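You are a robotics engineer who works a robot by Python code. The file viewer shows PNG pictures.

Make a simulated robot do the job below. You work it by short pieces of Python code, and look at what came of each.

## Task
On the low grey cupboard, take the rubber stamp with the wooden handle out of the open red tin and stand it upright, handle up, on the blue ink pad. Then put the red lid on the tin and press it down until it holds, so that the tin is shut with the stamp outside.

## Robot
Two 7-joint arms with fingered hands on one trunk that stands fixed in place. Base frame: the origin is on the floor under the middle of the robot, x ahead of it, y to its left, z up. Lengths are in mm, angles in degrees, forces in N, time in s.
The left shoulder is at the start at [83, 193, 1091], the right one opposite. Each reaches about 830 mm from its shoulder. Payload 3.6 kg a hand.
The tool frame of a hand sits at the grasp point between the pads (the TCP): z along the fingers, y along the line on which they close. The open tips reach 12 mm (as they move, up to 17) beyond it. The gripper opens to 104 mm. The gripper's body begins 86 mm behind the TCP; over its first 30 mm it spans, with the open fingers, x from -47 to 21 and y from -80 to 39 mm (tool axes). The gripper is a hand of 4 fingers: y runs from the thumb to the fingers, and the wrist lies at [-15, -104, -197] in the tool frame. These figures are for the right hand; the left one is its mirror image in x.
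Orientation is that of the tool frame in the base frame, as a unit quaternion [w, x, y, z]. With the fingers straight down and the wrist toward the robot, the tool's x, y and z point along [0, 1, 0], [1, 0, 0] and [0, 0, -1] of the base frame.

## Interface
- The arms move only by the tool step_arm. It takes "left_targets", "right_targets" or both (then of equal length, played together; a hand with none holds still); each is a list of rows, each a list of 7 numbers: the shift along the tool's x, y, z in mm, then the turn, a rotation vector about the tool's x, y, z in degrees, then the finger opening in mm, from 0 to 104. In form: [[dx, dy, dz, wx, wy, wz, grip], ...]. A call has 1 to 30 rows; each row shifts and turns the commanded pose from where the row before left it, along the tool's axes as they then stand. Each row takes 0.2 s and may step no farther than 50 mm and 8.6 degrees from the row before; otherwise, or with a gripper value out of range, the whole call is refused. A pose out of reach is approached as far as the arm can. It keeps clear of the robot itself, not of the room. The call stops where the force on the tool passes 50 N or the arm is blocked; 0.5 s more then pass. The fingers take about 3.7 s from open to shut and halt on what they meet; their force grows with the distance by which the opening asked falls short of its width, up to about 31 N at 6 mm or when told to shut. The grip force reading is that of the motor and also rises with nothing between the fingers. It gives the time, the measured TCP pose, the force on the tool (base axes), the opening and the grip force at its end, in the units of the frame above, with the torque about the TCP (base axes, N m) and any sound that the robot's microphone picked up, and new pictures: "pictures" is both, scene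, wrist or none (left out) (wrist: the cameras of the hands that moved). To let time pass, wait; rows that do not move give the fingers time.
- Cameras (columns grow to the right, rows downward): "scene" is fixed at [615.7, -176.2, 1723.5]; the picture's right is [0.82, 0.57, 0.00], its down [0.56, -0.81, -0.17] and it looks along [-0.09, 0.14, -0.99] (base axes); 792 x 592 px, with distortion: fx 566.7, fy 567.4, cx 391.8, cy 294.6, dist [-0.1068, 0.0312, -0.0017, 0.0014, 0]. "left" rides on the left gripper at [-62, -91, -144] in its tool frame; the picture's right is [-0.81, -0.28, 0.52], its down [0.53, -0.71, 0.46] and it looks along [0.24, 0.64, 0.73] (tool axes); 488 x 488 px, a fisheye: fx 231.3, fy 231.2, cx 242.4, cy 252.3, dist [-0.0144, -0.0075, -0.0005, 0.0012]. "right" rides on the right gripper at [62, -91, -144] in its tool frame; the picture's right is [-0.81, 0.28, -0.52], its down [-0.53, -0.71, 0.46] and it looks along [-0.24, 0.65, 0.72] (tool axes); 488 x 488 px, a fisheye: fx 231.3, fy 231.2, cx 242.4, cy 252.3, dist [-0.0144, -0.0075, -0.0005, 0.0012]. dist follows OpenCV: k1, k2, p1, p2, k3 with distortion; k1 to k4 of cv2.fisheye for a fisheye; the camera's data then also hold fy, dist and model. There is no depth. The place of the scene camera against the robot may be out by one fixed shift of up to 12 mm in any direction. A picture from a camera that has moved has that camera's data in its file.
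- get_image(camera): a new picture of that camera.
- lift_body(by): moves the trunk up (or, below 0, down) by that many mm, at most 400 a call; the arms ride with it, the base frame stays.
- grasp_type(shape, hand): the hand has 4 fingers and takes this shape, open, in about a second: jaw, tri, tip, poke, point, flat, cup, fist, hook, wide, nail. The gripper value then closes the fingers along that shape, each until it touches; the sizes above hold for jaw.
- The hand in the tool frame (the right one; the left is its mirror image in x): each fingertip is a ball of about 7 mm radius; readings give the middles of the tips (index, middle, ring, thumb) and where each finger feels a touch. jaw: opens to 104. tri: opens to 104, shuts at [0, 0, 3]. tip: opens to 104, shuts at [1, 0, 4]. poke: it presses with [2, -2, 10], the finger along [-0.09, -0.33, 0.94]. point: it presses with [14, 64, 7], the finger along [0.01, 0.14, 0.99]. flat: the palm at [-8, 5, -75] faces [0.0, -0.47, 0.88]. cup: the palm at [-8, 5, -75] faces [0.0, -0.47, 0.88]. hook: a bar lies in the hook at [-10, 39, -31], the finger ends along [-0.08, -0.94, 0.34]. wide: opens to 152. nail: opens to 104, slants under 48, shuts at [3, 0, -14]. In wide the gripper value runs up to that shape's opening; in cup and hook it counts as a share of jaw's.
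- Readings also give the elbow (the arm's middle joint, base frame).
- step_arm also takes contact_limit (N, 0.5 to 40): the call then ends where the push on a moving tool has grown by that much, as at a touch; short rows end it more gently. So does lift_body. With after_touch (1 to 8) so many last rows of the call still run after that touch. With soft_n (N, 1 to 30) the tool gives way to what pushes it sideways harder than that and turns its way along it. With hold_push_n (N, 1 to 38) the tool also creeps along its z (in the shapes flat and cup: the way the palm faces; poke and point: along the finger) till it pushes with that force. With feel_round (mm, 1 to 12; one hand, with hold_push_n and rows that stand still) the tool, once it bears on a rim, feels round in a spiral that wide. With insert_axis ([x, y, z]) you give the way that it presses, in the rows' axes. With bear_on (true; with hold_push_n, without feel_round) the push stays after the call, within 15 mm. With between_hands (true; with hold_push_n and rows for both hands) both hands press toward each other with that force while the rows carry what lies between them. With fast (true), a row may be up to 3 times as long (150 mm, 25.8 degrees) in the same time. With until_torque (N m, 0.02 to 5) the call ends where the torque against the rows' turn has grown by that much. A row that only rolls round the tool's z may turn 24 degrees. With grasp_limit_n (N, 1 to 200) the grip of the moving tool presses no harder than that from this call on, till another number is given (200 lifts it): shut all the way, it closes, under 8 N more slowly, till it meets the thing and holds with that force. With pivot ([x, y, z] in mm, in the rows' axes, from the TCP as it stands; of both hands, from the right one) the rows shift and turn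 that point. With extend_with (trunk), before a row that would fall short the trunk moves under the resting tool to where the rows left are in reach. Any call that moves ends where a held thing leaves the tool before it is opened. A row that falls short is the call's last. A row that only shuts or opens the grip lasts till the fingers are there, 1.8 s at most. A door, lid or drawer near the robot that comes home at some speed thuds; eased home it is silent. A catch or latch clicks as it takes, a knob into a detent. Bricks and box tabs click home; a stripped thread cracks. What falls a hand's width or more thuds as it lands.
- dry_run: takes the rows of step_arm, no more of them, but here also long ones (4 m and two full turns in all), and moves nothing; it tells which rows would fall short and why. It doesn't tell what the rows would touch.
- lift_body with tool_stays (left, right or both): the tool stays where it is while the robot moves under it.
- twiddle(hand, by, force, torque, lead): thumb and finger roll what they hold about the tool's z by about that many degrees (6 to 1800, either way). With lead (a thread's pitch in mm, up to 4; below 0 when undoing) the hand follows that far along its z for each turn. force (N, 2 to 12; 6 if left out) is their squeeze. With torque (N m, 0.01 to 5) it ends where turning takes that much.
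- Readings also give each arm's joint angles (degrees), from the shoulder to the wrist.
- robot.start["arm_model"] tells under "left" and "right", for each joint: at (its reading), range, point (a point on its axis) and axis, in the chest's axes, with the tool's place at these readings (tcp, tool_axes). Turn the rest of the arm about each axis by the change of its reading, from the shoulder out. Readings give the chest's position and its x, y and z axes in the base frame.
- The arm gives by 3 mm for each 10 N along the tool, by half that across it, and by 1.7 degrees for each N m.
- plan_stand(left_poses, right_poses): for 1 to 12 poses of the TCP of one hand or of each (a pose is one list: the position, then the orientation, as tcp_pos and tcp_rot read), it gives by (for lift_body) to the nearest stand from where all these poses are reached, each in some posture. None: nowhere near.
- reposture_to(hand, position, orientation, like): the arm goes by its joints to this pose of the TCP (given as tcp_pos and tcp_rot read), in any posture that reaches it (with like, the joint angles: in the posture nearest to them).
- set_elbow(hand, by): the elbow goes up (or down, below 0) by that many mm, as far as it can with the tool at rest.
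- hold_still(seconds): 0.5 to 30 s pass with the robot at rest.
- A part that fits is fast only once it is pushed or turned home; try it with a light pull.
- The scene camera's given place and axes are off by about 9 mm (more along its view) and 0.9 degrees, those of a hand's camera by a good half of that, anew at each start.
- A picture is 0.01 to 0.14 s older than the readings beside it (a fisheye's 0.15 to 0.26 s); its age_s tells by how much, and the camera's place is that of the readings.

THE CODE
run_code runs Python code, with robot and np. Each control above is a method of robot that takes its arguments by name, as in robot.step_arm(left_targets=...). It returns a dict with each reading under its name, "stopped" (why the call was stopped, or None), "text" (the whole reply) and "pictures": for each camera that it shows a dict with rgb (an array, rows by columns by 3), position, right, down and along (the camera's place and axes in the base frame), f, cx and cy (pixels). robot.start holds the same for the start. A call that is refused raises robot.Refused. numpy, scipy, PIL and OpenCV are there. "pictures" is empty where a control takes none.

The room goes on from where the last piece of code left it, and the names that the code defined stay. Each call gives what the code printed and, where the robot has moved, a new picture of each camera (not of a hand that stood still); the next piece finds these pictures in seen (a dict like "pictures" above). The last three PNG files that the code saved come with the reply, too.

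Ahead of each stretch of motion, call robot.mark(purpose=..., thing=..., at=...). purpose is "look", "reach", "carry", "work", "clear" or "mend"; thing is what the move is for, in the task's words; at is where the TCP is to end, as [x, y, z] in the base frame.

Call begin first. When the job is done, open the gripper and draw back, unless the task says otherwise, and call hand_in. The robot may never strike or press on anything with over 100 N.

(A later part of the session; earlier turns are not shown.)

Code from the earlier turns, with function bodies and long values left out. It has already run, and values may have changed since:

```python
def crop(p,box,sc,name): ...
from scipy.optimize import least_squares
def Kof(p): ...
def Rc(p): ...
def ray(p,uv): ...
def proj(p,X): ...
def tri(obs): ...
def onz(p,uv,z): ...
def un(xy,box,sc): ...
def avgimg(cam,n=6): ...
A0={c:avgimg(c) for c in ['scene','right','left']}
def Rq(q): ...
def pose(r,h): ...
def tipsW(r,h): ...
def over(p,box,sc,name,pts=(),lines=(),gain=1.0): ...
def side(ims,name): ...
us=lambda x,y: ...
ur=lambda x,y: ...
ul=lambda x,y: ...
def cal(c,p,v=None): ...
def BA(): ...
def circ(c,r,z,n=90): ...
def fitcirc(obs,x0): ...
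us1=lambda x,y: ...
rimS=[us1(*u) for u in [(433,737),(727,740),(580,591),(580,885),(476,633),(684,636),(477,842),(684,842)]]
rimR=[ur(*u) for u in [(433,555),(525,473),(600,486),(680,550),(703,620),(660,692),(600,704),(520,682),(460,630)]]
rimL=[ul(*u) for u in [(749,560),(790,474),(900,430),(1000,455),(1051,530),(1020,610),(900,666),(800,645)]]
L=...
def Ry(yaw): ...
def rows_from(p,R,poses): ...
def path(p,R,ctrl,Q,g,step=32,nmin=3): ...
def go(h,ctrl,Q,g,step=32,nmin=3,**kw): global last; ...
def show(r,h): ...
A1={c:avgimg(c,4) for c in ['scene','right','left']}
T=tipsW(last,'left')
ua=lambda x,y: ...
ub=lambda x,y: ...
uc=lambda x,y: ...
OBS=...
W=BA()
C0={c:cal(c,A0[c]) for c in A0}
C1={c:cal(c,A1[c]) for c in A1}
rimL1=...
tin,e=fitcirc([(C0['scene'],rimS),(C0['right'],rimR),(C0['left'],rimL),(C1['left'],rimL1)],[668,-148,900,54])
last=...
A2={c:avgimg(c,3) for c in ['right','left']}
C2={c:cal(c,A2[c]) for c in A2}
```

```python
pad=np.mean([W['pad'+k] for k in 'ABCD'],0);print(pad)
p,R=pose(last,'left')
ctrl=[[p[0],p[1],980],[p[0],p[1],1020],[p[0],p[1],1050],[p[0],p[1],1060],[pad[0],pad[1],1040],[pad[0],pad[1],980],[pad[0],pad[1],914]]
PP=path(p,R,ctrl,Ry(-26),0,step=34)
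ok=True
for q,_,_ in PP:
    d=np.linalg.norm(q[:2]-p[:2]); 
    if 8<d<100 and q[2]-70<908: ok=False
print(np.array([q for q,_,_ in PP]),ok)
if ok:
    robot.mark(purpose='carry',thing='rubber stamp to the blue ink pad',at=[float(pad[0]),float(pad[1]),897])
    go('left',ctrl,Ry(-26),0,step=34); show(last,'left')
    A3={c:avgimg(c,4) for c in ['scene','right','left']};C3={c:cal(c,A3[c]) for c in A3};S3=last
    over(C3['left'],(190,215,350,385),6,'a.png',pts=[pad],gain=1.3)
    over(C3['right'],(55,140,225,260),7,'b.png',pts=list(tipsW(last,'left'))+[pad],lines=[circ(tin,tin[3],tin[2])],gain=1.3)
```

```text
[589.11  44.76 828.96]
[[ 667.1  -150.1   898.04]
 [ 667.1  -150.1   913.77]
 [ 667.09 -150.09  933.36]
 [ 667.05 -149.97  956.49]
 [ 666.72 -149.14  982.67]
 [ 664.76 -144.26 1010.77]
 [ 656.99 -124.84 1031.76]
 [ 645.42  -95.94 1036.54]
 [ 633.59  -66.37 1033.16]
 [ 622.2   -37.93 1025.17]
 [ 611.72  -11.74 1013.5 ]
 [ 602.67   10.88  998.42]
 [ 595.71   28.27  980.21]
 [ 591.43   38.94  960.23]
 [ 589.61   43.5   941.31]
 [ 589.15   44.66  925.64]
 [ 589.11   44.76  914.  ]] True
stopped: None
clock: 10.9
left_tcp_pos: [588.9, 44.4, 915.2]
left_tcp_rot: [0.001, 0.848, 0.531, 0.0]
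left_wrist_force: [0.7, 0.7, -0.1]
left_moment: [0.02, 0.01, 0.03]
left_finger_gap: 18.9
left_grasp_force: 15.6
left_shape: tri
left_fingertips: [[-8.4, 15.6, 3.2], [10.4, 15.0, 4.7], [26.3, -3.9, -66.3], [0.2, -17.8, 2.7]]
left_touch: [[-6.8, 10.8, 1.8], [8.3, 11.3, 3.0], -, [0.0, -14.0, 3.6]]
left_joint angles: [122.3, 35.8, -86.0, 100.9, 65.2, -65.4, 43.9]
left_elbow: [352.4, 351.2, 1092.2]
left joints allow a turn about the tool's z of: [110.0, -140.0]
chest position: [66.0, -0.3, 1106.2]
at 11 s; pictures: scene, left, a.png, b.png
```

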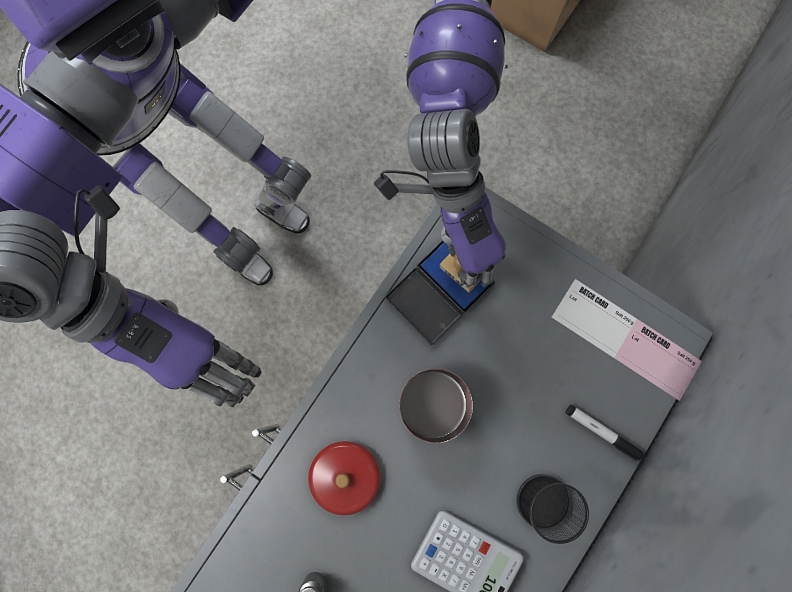

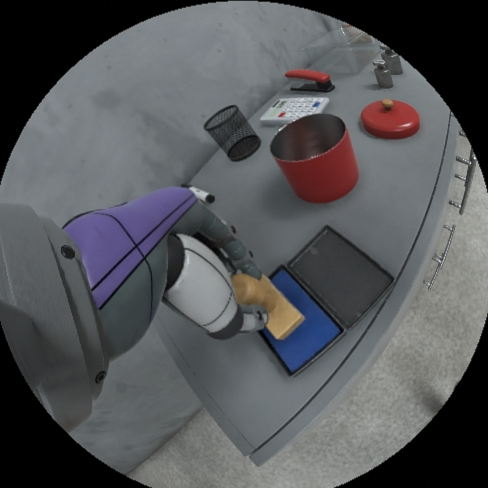

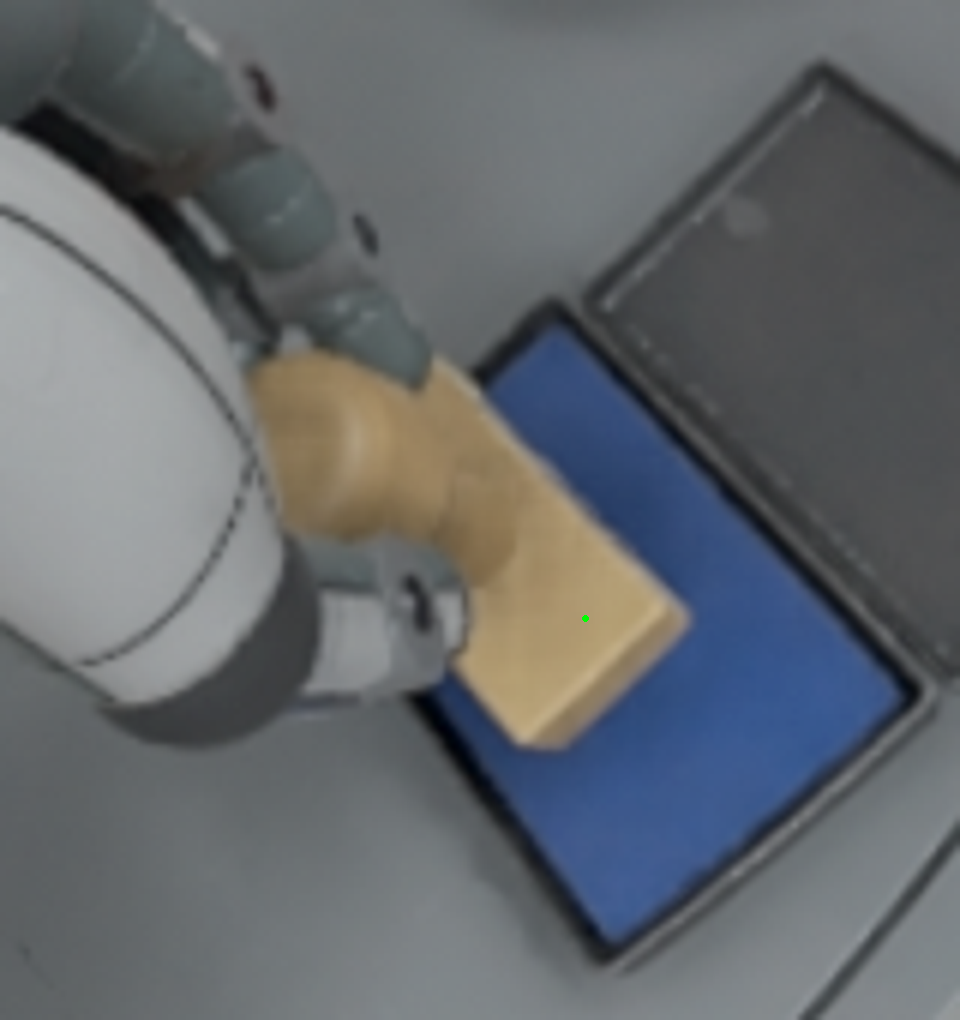

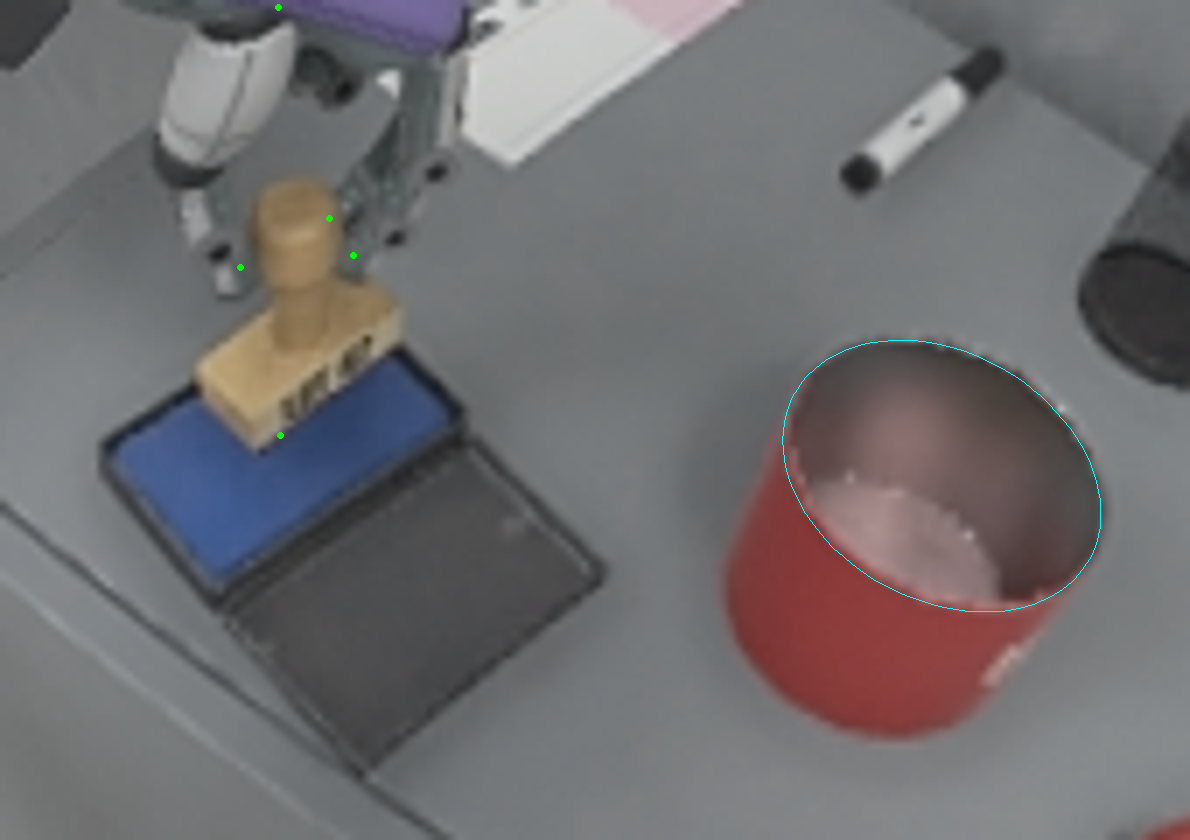

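```python
last=robot.step_arm(left_targets=[[0,0,d,0,0,0,0] for d in [4,4,3,2,2,2,1.5,1.5,1.5,1.5,1.5,1.5]],contact_limit=2.0); show(last,'left')
A4={c:avgimg(c,3) for c in ['right']};over(cal('right',A4['right']),(55,140,150,260),7,'b.png',pts=[pad],gain=1.3)
```

```text
stopped: stopped in row 8 (left hand): the force on the tool changed by as much as was asked; the commanded pose now lies on the row's line, as far along as the tool got
clock: 13.0
left_tcp_pos: [588.7, 43.6, 897.3]
left_tcp_rot: [0.001, 0.848, 0.531, 0.001]
left_wrist_force: [1.0, -0.1, 0.6]
left_moment: [0.03, 0.01, 0.01]
left_finger_gap: 18.4
left_grasp_force: 15.8
left_shape: tri
left_fingertips: [[-8.4, 15.6, 3.2], [9.4, 15.0, 4.3], [26.3, -3.9, -66.3], [-0.2, -19.2, 3.0]]
left_touch: [[-5.6, 10.3, 2.3], [6.8, 11.2, 3.2], -, [1.4, -14.2, 2.8]]
left_joint angles: [120.3, 35.7, -86.5, 100.8, 63.2, -64.2, 44.4]
left_elbow: [352.9, 352.4, 1082.8]
left joints allow a turn about the tool's z of: [110.0, -140.0]
chest position: [65.9, -0.3, 1106.2]
stopped in row 8 (left hand): the force on the tool changed by as much as was asked; the commanded pose now lies on the row's line, as far along as the tool got
at 13 s; pictures: scene, left, b.png
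```

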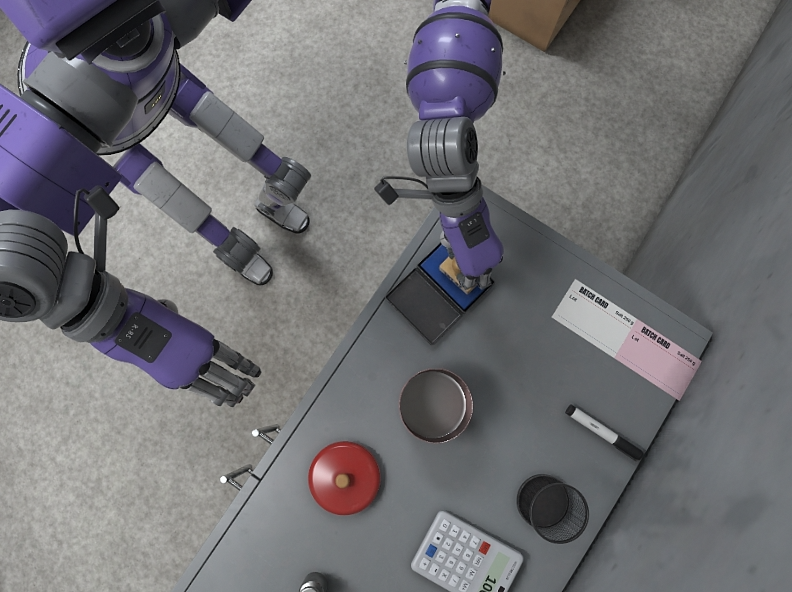

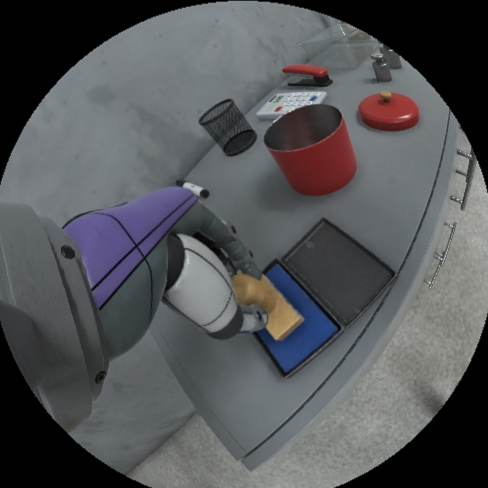

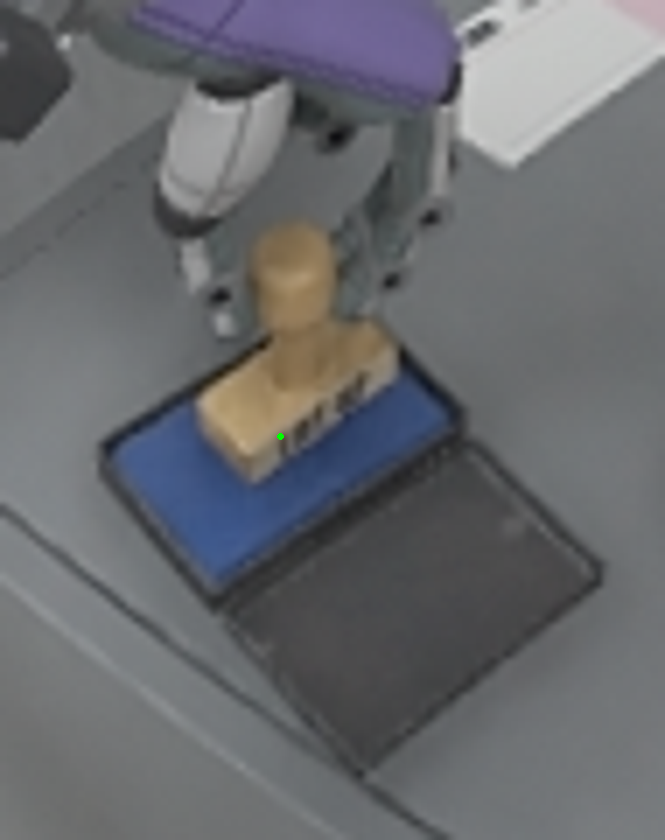

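```python
robot.mark(purpose='clear',thing='rubber stamp',at=[572,110,980])
p,R=pose(last,'left')
rows=[[0,0,0,0,0,0,46]]+rows_from(p,R,path(p,R,[[p[0],p[1],950],[p[0],p[1],980],[572,110,980]],R,50,step=28))
last=robot.step_arm(left_targets=rows); show(last,'left')
A5={c:avgimg(c,6) for c in ['scene','right','left']};C5={c:cal(c,A5[c]) for c in A5};S5=last
kn=W['knob']
LL=[circ(kn,9.5,kn[2]),circ(kn,9.5,kn[2]-14),circ(kn,55,817),circ(kn,55,830)]
over(C3['left'],(350,88,430,148),14,'a.png',lines=[],gain=1.2)
over(C2['left'],(365,165,480,280),9,'b.png',lines=LL,gain=1.2)
over(C5['left'],(220,110,420,340),5,'c.png',pts=list(W.values()),gain=1.2)
```

```text
stopped: None
clock: 16.0
left_tcp_pos: [571.0, 110.3, 977.1]
left_tcp_rot: [0.002, 0.848, 0.531, 0.001]
left_wrist_force: [0.0, -0.8, 0.0]
left_moment: [0.02, 0.02, 0.0]
left_finger_gap: 48.9
left_grasp_force: 0.2
left_shape: tri
left_fingertips: [[-8.0, 31.2, 4.1], [8.2, 31.7, 3.9], [24.7, -6.7, -54.8], [0.5, -33.3, 3.1]]
left_joint angles: [126.0, 46.5, -80.2, 105.8, 74.4, -70.2, 35.8]
left_elbow: [315.7, 401.9, 1117.9]
left joints allow a turn about the tool's z of: [120.0, -160.0]
chest position: [65.2, 0.6, 1108.6]
at 16 s; pictures: scene, left, a.png, b.png, c.png
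```

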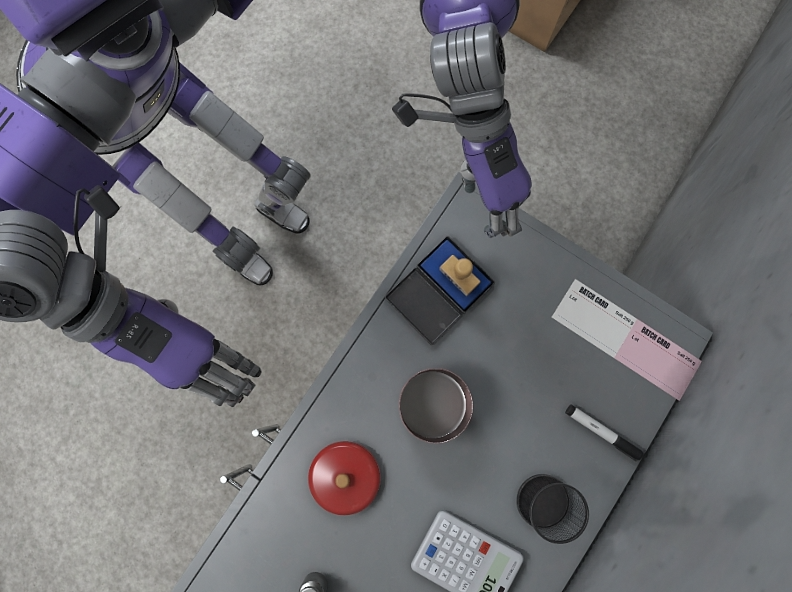

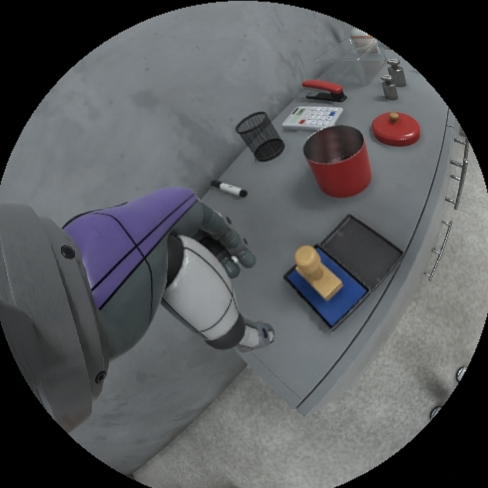

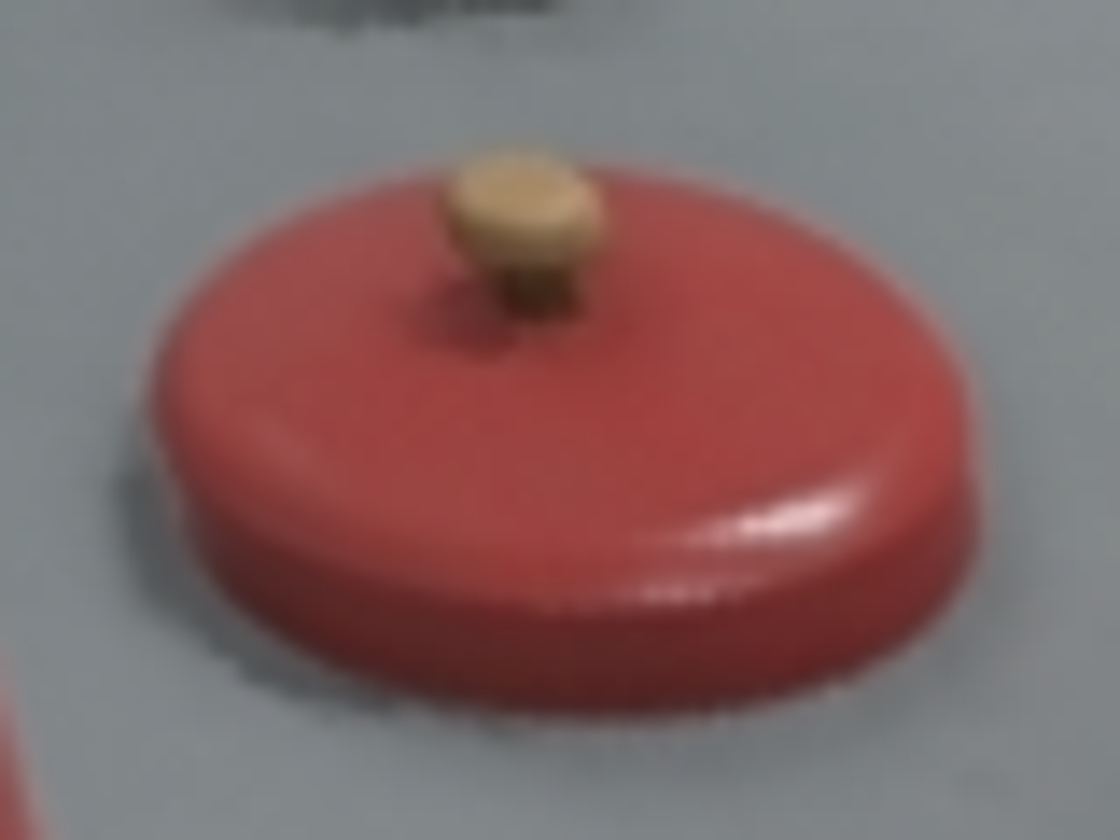

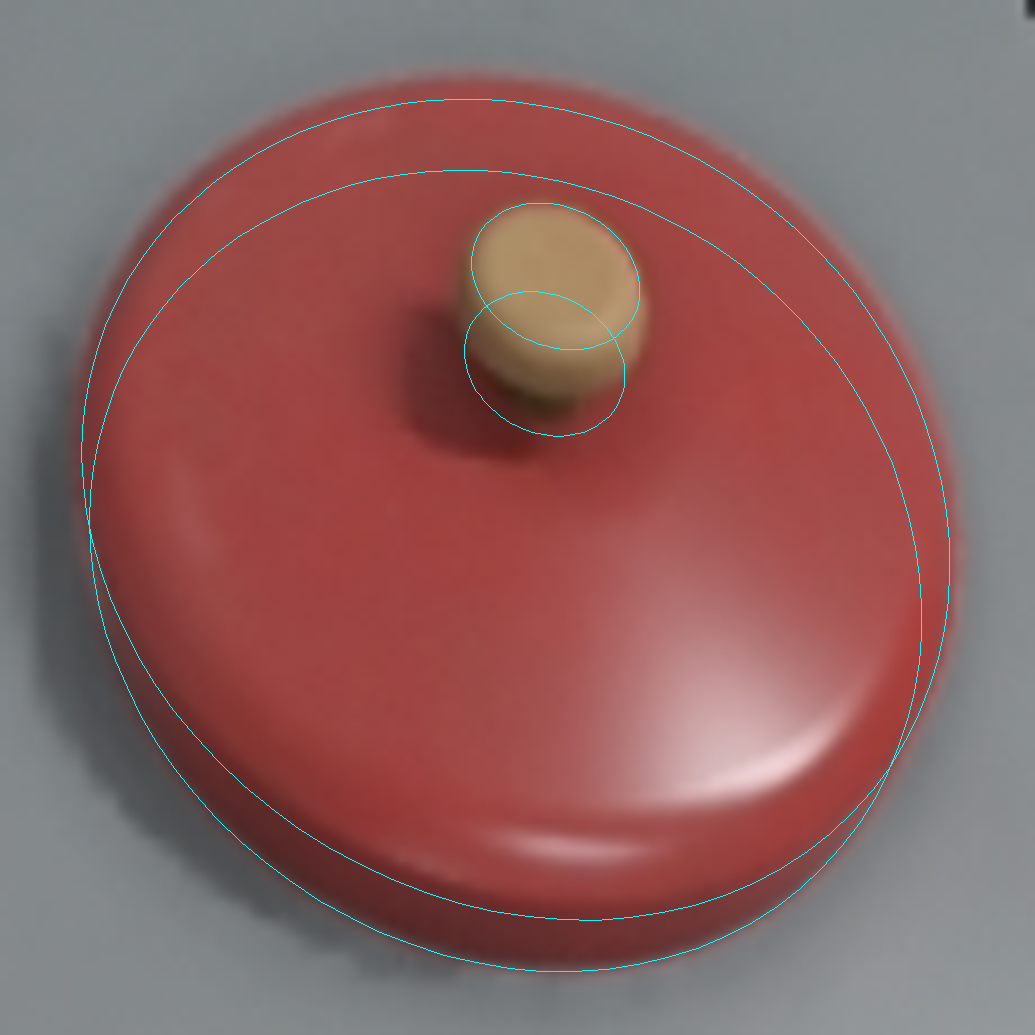

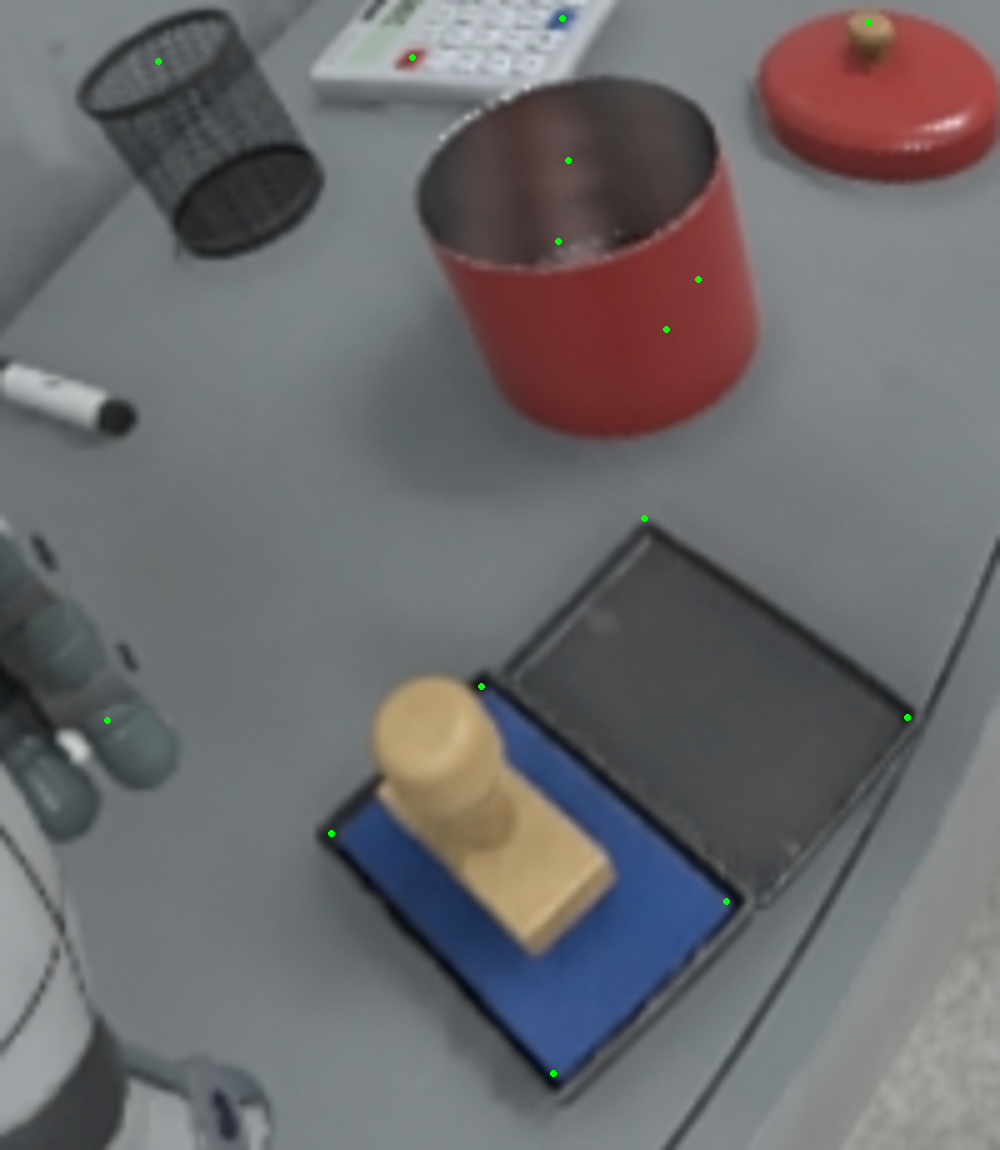

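```python
robot.mark(purpose='reach',thing='red lid',at=[618,-320.5,857.5])
last=robot.grasp_type(shape='tri',hand='right')
print(pose(last,'right'))
go('right',[[560,-300,1060],[618,-320.5,990],[618,-320.5,895]],Ry(0),42,step=42); show(last,'right')
A6={c:avgimg(c,4) for c in ['scene','right','left']};C6={c:cal(c,A6[c]) for c in A6};S6=last
T=tipsW(last,'right')
LL=[circ(kn,9.5,kn[2]),circ(kn,55.5,816.5),circ(kn,55.5,833)]
over(C6['right'],(135,235,285,375),8,'a.png',pts=list(T)+[kn],lines=LL,gain=1.2)
over(C6['right'],(0,60,260,280),5,'b.png',pts=list(W.values()),lines=[circ(tin,tin[3],tin[2])],gain=1.2)
```

```text
(array([ 413.6, -240.8, 1107.2]), array([[-0.,  1.,  0.],
       [ 1., -0.,  0.],
       [ 0.,  0., -1.]]))
stopped: None
clock: 19.6
right_tcp_pos: [617.5, -319.1, 893.1]
right_tcp_rot: [0.0, 0.706, 0.708, 0.001]
right_wrist_force: [0.6, 0.5, 0.2]
right_moment: [-0.05, -0.03, -0.01]
right_finger_gap: 42.8
right_grasp_force: 0.1
right_shape: tri
right_fingertips: [[9.3, 28.8, 4.7], [-8.8, 28.9, 3.7], [-24.3, -6.7, -54.8], [0.0, -29.2, 2.6]]
right_joint angles: [-15.6, 132.1, 27.1, 93.9, -91.0, 30.2, -135.2]
right_elbow: [264.3, -415.8, 1216.6]
right joints allow a turn about the tool's z of: [90.0, -10.0]
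chest position: [65.9, 0.4, 1101.9]
at 20 s; pictures: scene, right, a.png, b.png
```

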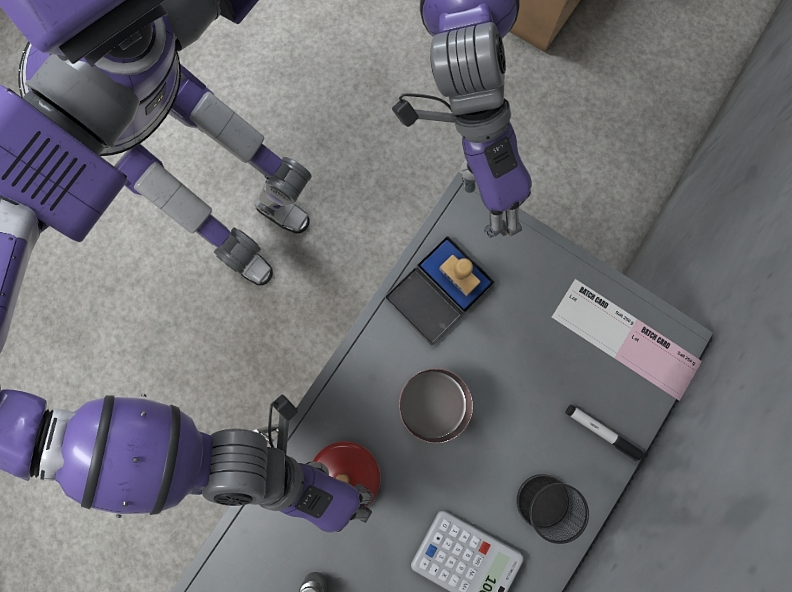

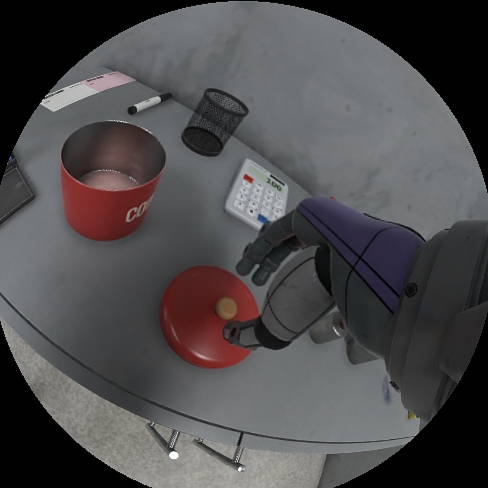

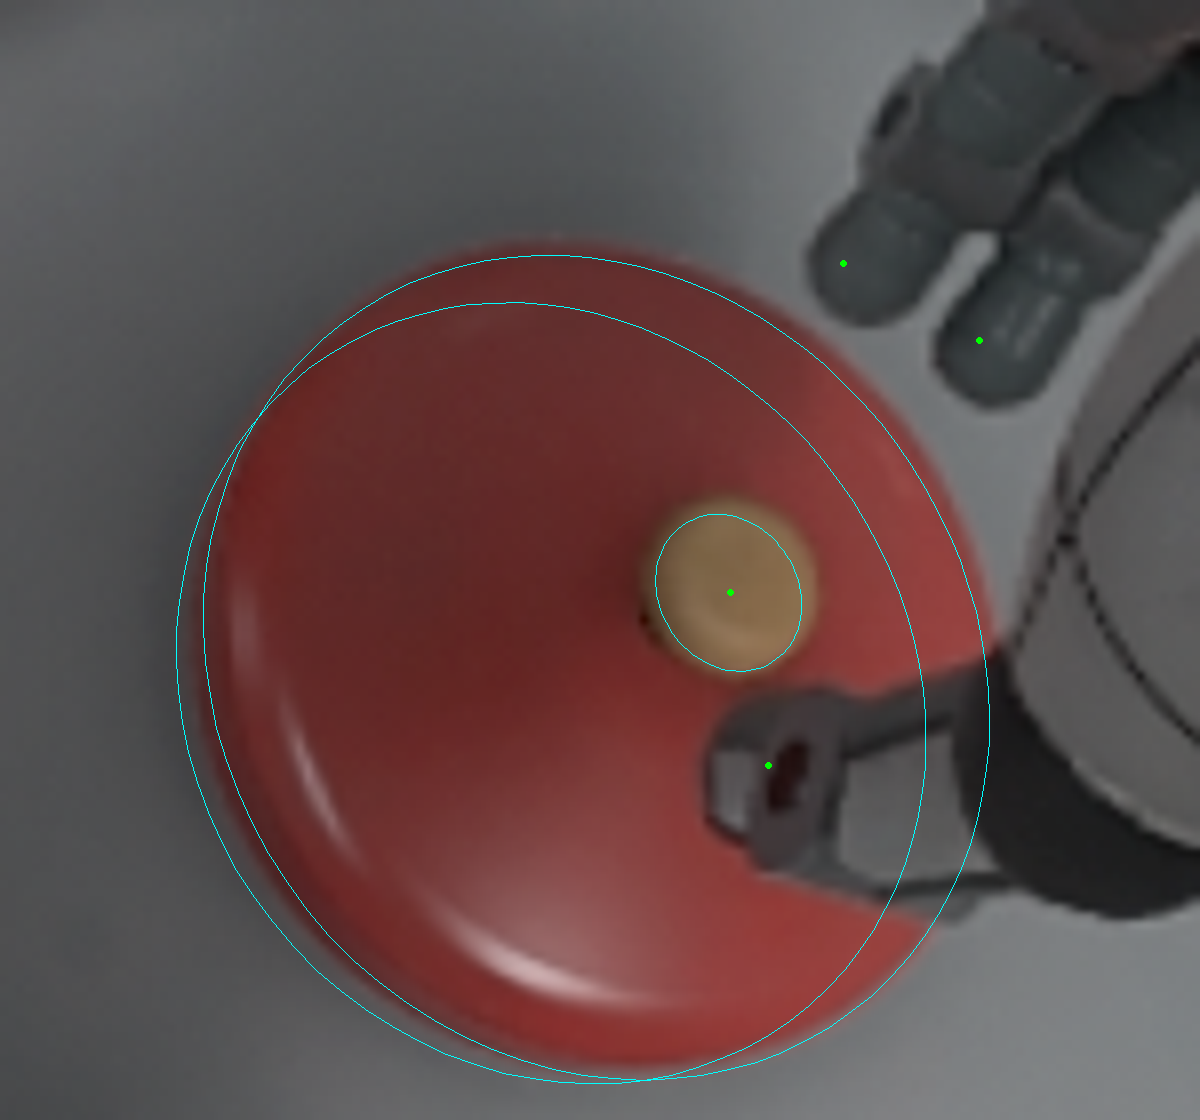

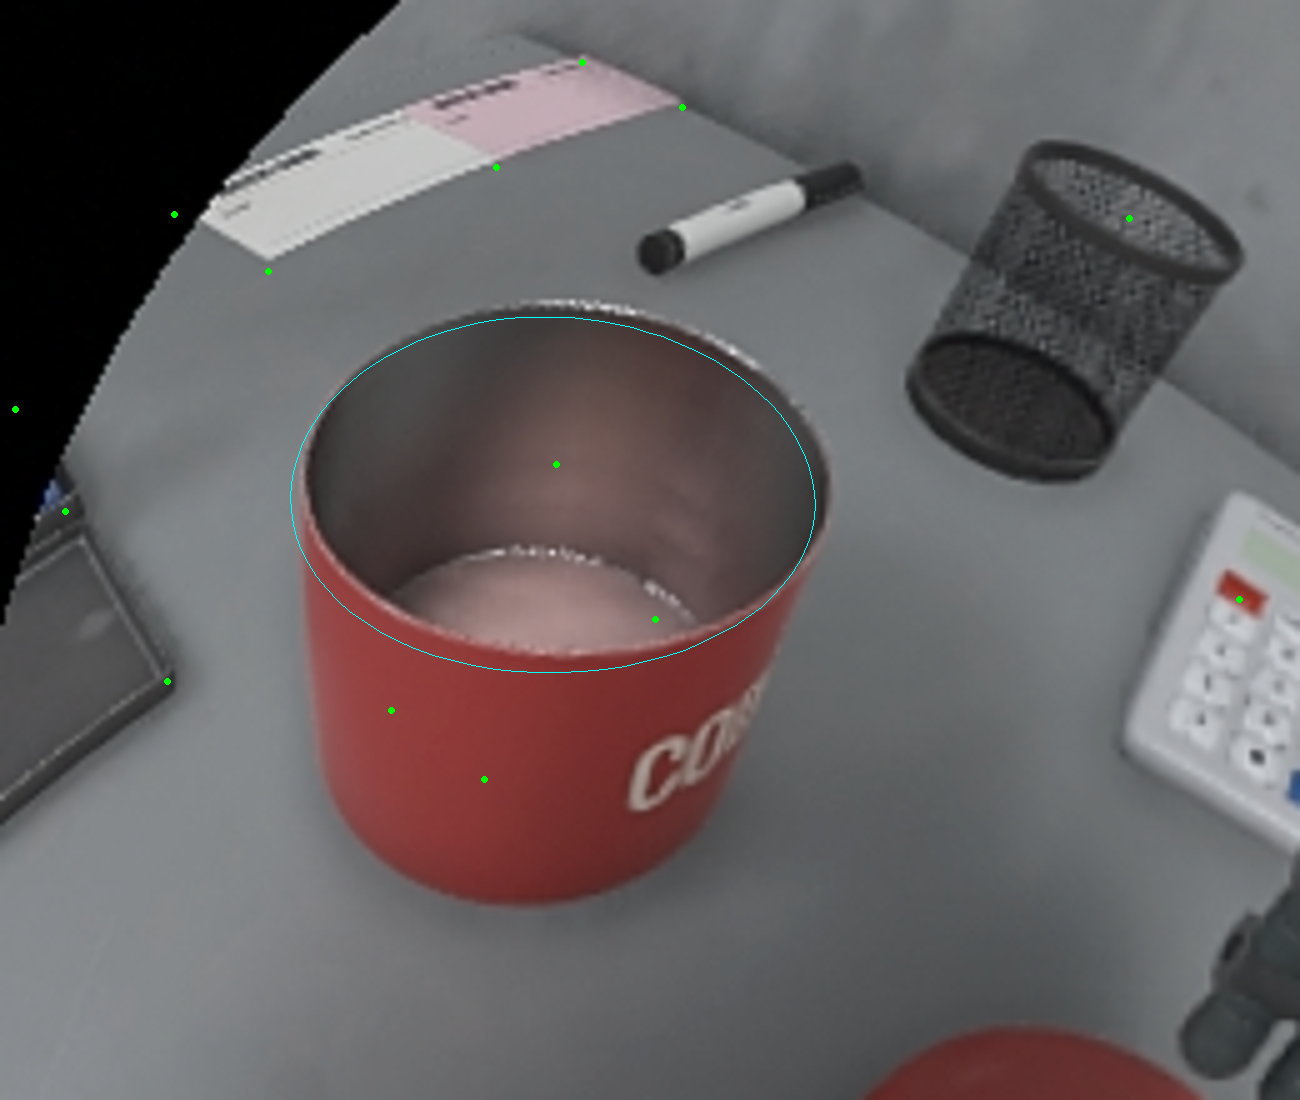

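```python
ua6=lambda x,y:un((x,y),(135,235),8); ub6=lambda x,y:un((x,y),(0,60),5)
for k,u in {'knob':ua6(742,577),'red':ub6(1241,593),'c2':ub6(269,261),'c3':ub6(497,159),'c4':ub6(684,100),'c5':ub6(584,56),'cuptop':ub6(1132,211)}.items():
    OBS.append(('right',A6['right'],k,u,0.5))
for X,u in zip(T,[ua6(868,267),ua6(994,349)]): OBS.append(('right',A6['right'],X,u,1.5))
OBS.append(('left',A2['left'],'knob',un((557,276),(365,165),9),0.5))
OBS.append(('left',A3['left'],'knob',un((520,186),(350,88),14),0.5))
for k,u in {'padA':(613,950),'padD':(912,692),'padC':(559,323)}.items(): OBS.append(('left',A3['left'],k,un(u,(190,215),6),0.5))
W=BA()
def recal():
    global C0,C1,C2,C3,C5,C6
    C0,C1,C2,C3,C5,C6=[{c:cal(c,A[c]) for c in A} for A in (A0,A1,A2,A3,A5,A6)]
recal()
from scipy.ndimage import map_coordinates
def redness(p):
    a=p['rgb'].astype(float); return a[...,0]-(a[...,1]+a[...,2])/2
def outline(p,c,rmin,rmax,n=120):
    # outer edge of a red blob against grey, along rays from pixel c
    Rr=redness(p); a=p['rgb'].astype(float); out=[]
    for t in np.linspace(0,2*np.pi,n,endpoint=False):
        s=np.arange(rmin,rmax,0.1); xs=c[0]+s*np.cos(t); ys=c[1]+s*np.sin(t)
        v=map_coordinates(Rr,[ys,xs],order=1); idx=np.where(v>22)[0]
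        if not len(idx): continue
        i=idx[-1]
        if i<25 or i>len(s)-30: continue
        hi=v[i-22:i-12].mean(); lo=v[i+18:i+28].mean(); h=(hi+lo)/2
        j=np.where(v[:i+20]>h)[0][-1]
        out.append((xs[j],ys[j],np.degrees(t),map_coordinates(a[...,1],[[ys[i+25]],[xs[i+25]]],order=1)[0]))
    return np.array(out)
def sil_res(p,uv,c,r,z0,z1,ax=None):
    # signed distance (mm) of pixel rays from the silhouette of a cylinder
    d=np.atleast_2d(ray(p,uv)); o=p['position']-np.array([c[0],c[1],z0])
    if ax is not None: d=d@ax; o=o@ax
    zs=np.linspace(0,z1-z0,25); X=o[None,None,:2]+d[:,None,:2]*((zs[None,:]-o[2])/d[:,None,2])[...,None]
    return np.linalg.norm(X,axis=2).min(1)-r
kn=W['knob']; lidobs=[]
for nm,p,rr in [('s',C5['scene'],(25,48)),('l1',C1['left'],(25,55)),('l2',C2['left'],(30,62)),('l3',C3['left'],(10,38)),('r0',C0['right'],(12,30)),('r6',C6['right'],(35,65))]:
    o=outline(p,proj(p,[kn[0],kn[1],826]),*rr)
    if nm=='r6': o=o[(o[:,2]>45)&(o[:,2]<350)]
    if nm=='l3': o=o[(o[:,2]<205)|(o[:,2]>330)]
    lidobs.append((nm,p,o[:,:2]))
s=least_squares(lambda x:np.concatenate([sil_res(p,uv,x[:2],x[2],x[3],x[4]) for _,p,uv in lidobs]),[618,-320,55,816,833],loss='soft_l1',f_scale=.5)
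lid=s.x; print('lid',lid,np.sqrt(np.mean(s.fun**2)))
for nm,p,uv in lidobs:
    s=least_squares(lambda x:sil_res(p,uv,x[:2],x[2],lid[3],lid[4]),lid[:3],loss='soft_l1',f_scale=.5); print(nm,len(uv),s.x,np.median(abs(s.fun)))
over(C5['scene'],(392,360,482,450),12,'a.png',lines=[circ(tin,tin[3],tin[2])],gain=1.3)
over(C6['right'],(52,112,175,248),8,'b.png',gain=1.3)
over(C3['left'],(262,105,368,210),10,'c.png',gain=1.3)
```

```text
scene [-0.64 -4.97 -1.    0.64 -0.06  0.87] [3.56 3.76 2.09 0.25 0.24 0.11]
right [-2.21 -0.37 -7.07  0.52  0.5   0.16] [0.75 0.76 1.51 0.1  0.1  0.12]
left [-5.91  3.02  0.14  0.34  0.1   0.04] [0.66 0.69 1.28 0.1  0.1  0.09]
bl1 [ 637.43 -135.31  845.28] [1.21 0.86 3.78]
bl2 [ 638.16 -163.16  843.98] [1.29 0.76 4.27]
bl3 [ 697.83 -164.93  845.52] [1.46 0.78 3.03]
blue [ 786.9  -334.6   836.06] [1.59 1.09 2.11]
c1 [755.89 150.29 819.7 ] [1.28 1.09 1.51]
c2 [755.39  73.17 819.77] [1.21 0.97 1.49]
c3 [875.76  74.78 819.75] [1.46 1.06 1.5 ]
c4 [1001.23   73.86  819.81] [1.8  1.2  1.52]
c5 [1002.28  149.78  819.75] [1.82 1.34 1.52]
coverE [514.18 -49.63 821.91] [1.61 1.34 4.04]
coverF [616.57 -71.84 828.45] [1.79 1.31 3.64]
cuptop [ 894.05 -180.02  914.71] [1.87 0.92 1.59]
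knob [ 617.27 -318.88  864.59] [0.97 0.8  1.45]
padA [544.54  85.29 831.43] [1.01 0.78 1.28]
padB [642.81  64.73 831.54] [1.09 0.85 1.28]
padC [630.42   3.25 831.58] [1.01 0.71 1.26]
padD [531.77  23.47 831.58] [1.02 0.72 1.27]
red [ 851.38 -286.07  839.69] [1.69 0.82 1.71]
stamp [ 667.41 -149.67  900.57] [1.07 0.64 1.53]
rms 0.7015124352258388 max 2.3409443770234475
lid [ 617.46 -318.88   54.6   822.86  838.48] 0.3870401302635251
s 120 [ 617.39 -318.95   54.72] 0.12129768814600084
l1 120 [ 617.04 -318.88   54.45] 0.10661600452128184
l2 120 [ 617.03 -318.56   54.71] 0.1314432589752954
l3 78 [ 617.79 -318.91   54.77] 0.12620896889195166
r0 120 [ 617.69 -318.98   54.63] 0.14671104479459984
r6 101 [ 617.97 -319.1    54.36] 0.10536956868330805
at 20 s; pictures: a.png, b.png, c.png
```

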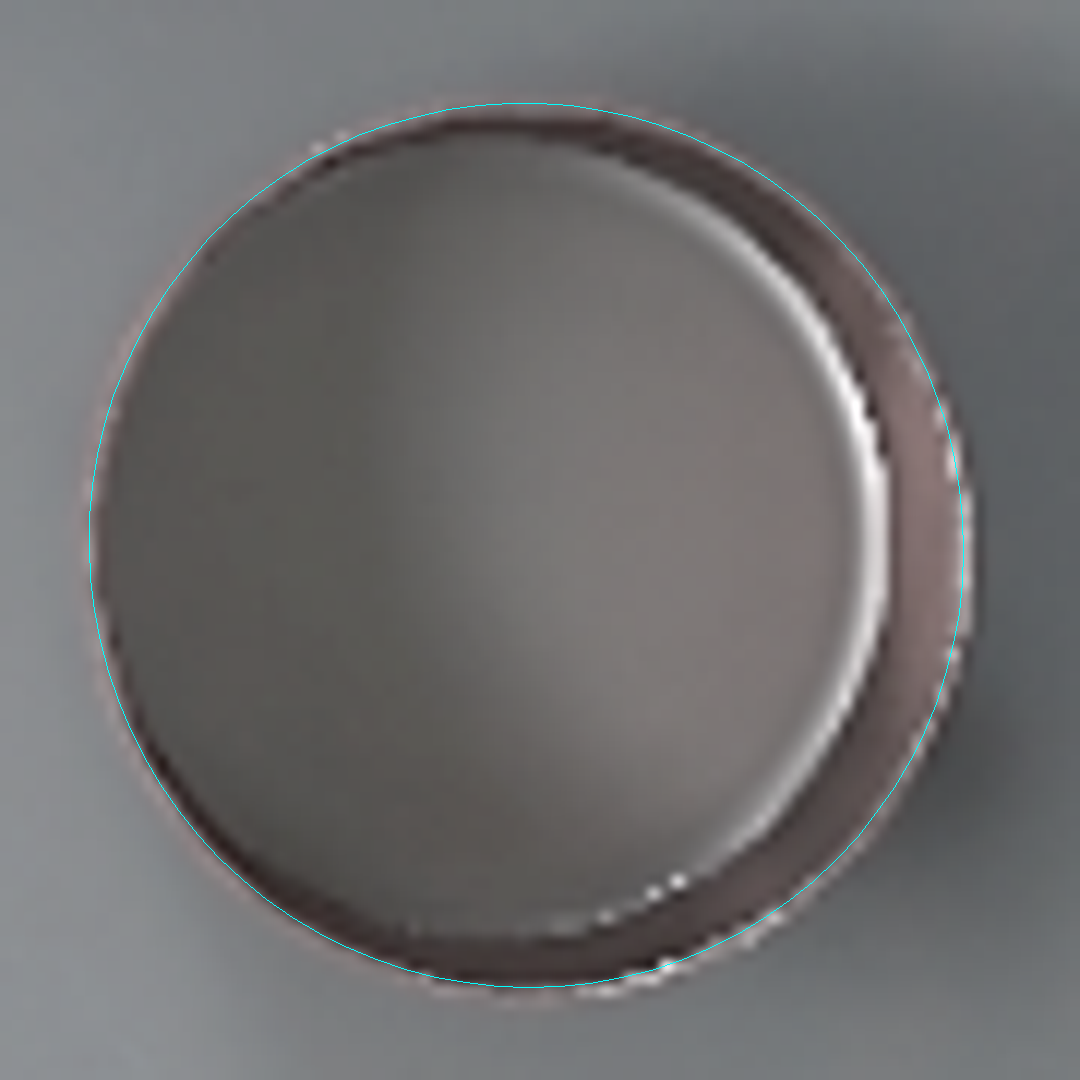

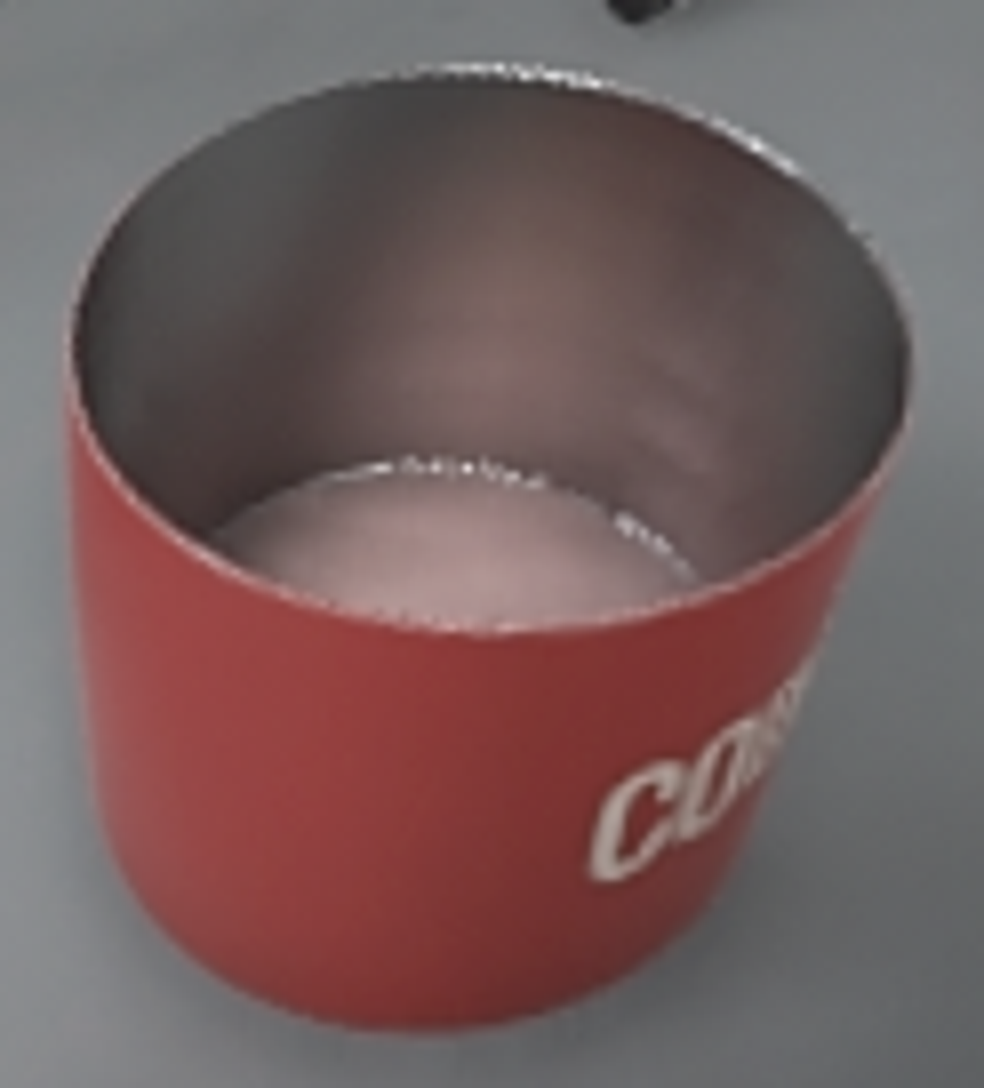

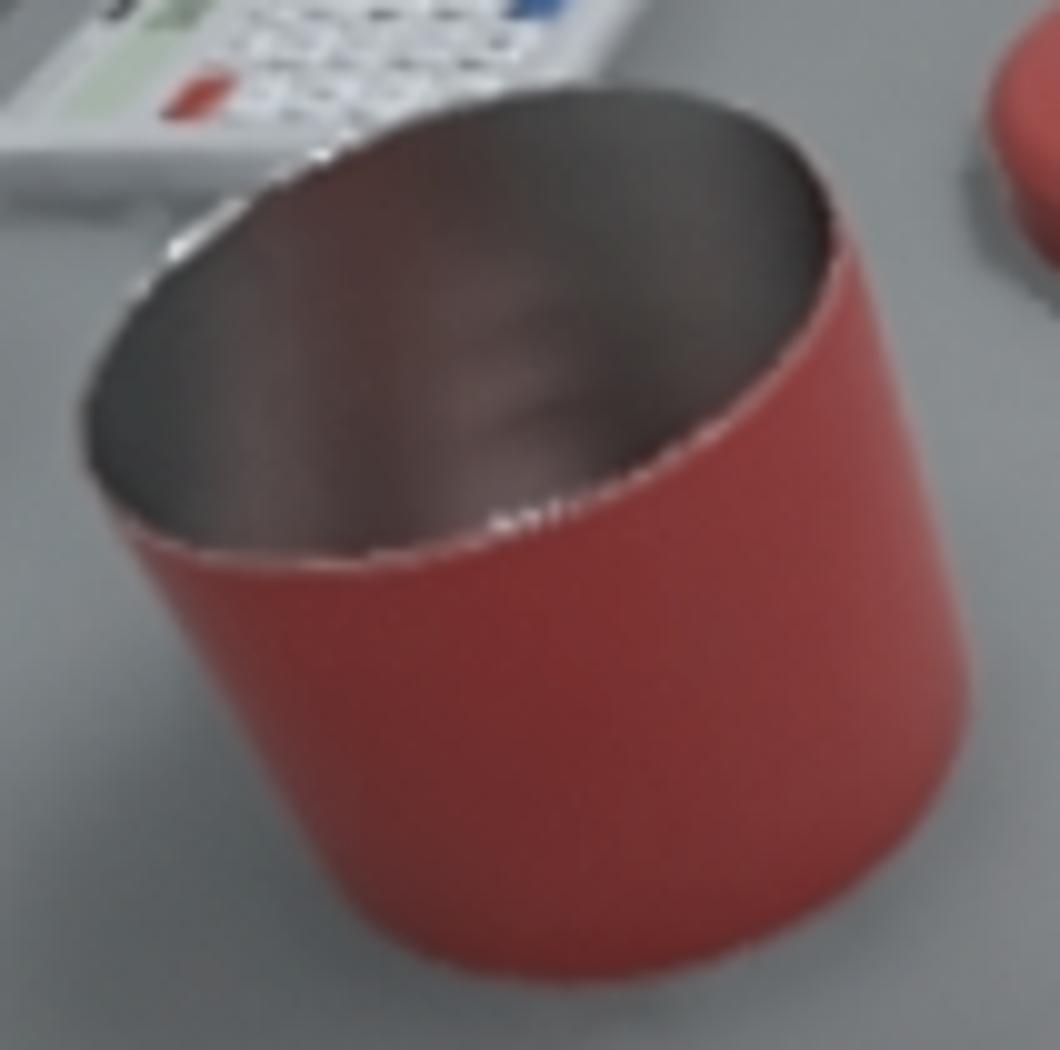

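```python
rimS5=[un(u,(392,360),12) for u in [(91,540),(120,380),(210,240),(330,143),(525,104),(700,140),(830,235),(945,415),(965,550),(952,660),(880,815),(762,928),(665,967),(525,992),(380,962),(235,872),(135,740)]]
rimR6=[un(u,(52,112),8) for u in [(72,350),(105,245),(200,148),(330,88),(480,68),(590,78),(750,142),(858,232),(912,360),(880,472),(790,558),(650,612),(480,630),(340,610),(200,553),(110,460)]]
rimL3=[un(u,(262,105),10) for u in [(84,430),(140,292),(178,248),(235,207),(322,155),(460,102),(620,87),(740,110),(820,170),(842,235),(800,335),(715,430),(630,480),(505,523),(345,565),(220,560),(130,520)]]
ob=[(C5['scene'],rimS5),(C6['right'],rimR6),(C3['left'],rimL3)]
tin,e=fitcirc(ob,tin);print(tin,e)
for p,uv in ob:
    X=onz(p,uv,tin[2])[:,:2]; print(least_squares(lambda x:np.linalg.norm(X-x[:2],axis=1)-x[2],[669,-150,52]).x)
print(pose(last,'left'),A6['left']['position'])
T=tipsW(last,'right')
over(C6['left'],(360,70,430,150),14,'a.png',pts=list(T)+[kn],lines=[circ(kn,10.5,kn[2]-2),circ(kn,10.5,kn[2]-8),circ(kn,5,kn[2]-20)],gain=1.4)
over(C3['left'],(375,92,403,118),36,'b.png',pts=[kn],lines=[circ(kn,10.5,kn[2]-3),circ(kn,10.5,kn[2]-8),circ(kn,5,kn[2]-20)],gain=1.4)
```

```text
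[ 669.85 -150.14  901.14   52.34] 0.6221594148421308
[ 669.12 -150.02   52.45]
[ 670.08 -150.67   52.21]
[ 670.39 -149.71   52.4 ]
(array([571.3, 109.9, 977.2]), array([[ 0.44,  0.9 ,  0.  ],
       [ 0.9 , -0.44, -0.  ],
       [-0.  ,  0.  , -1.  ]])) [ 462.3   93.8 1120.7]
at 20 s; pictures: a.png, b.png
```

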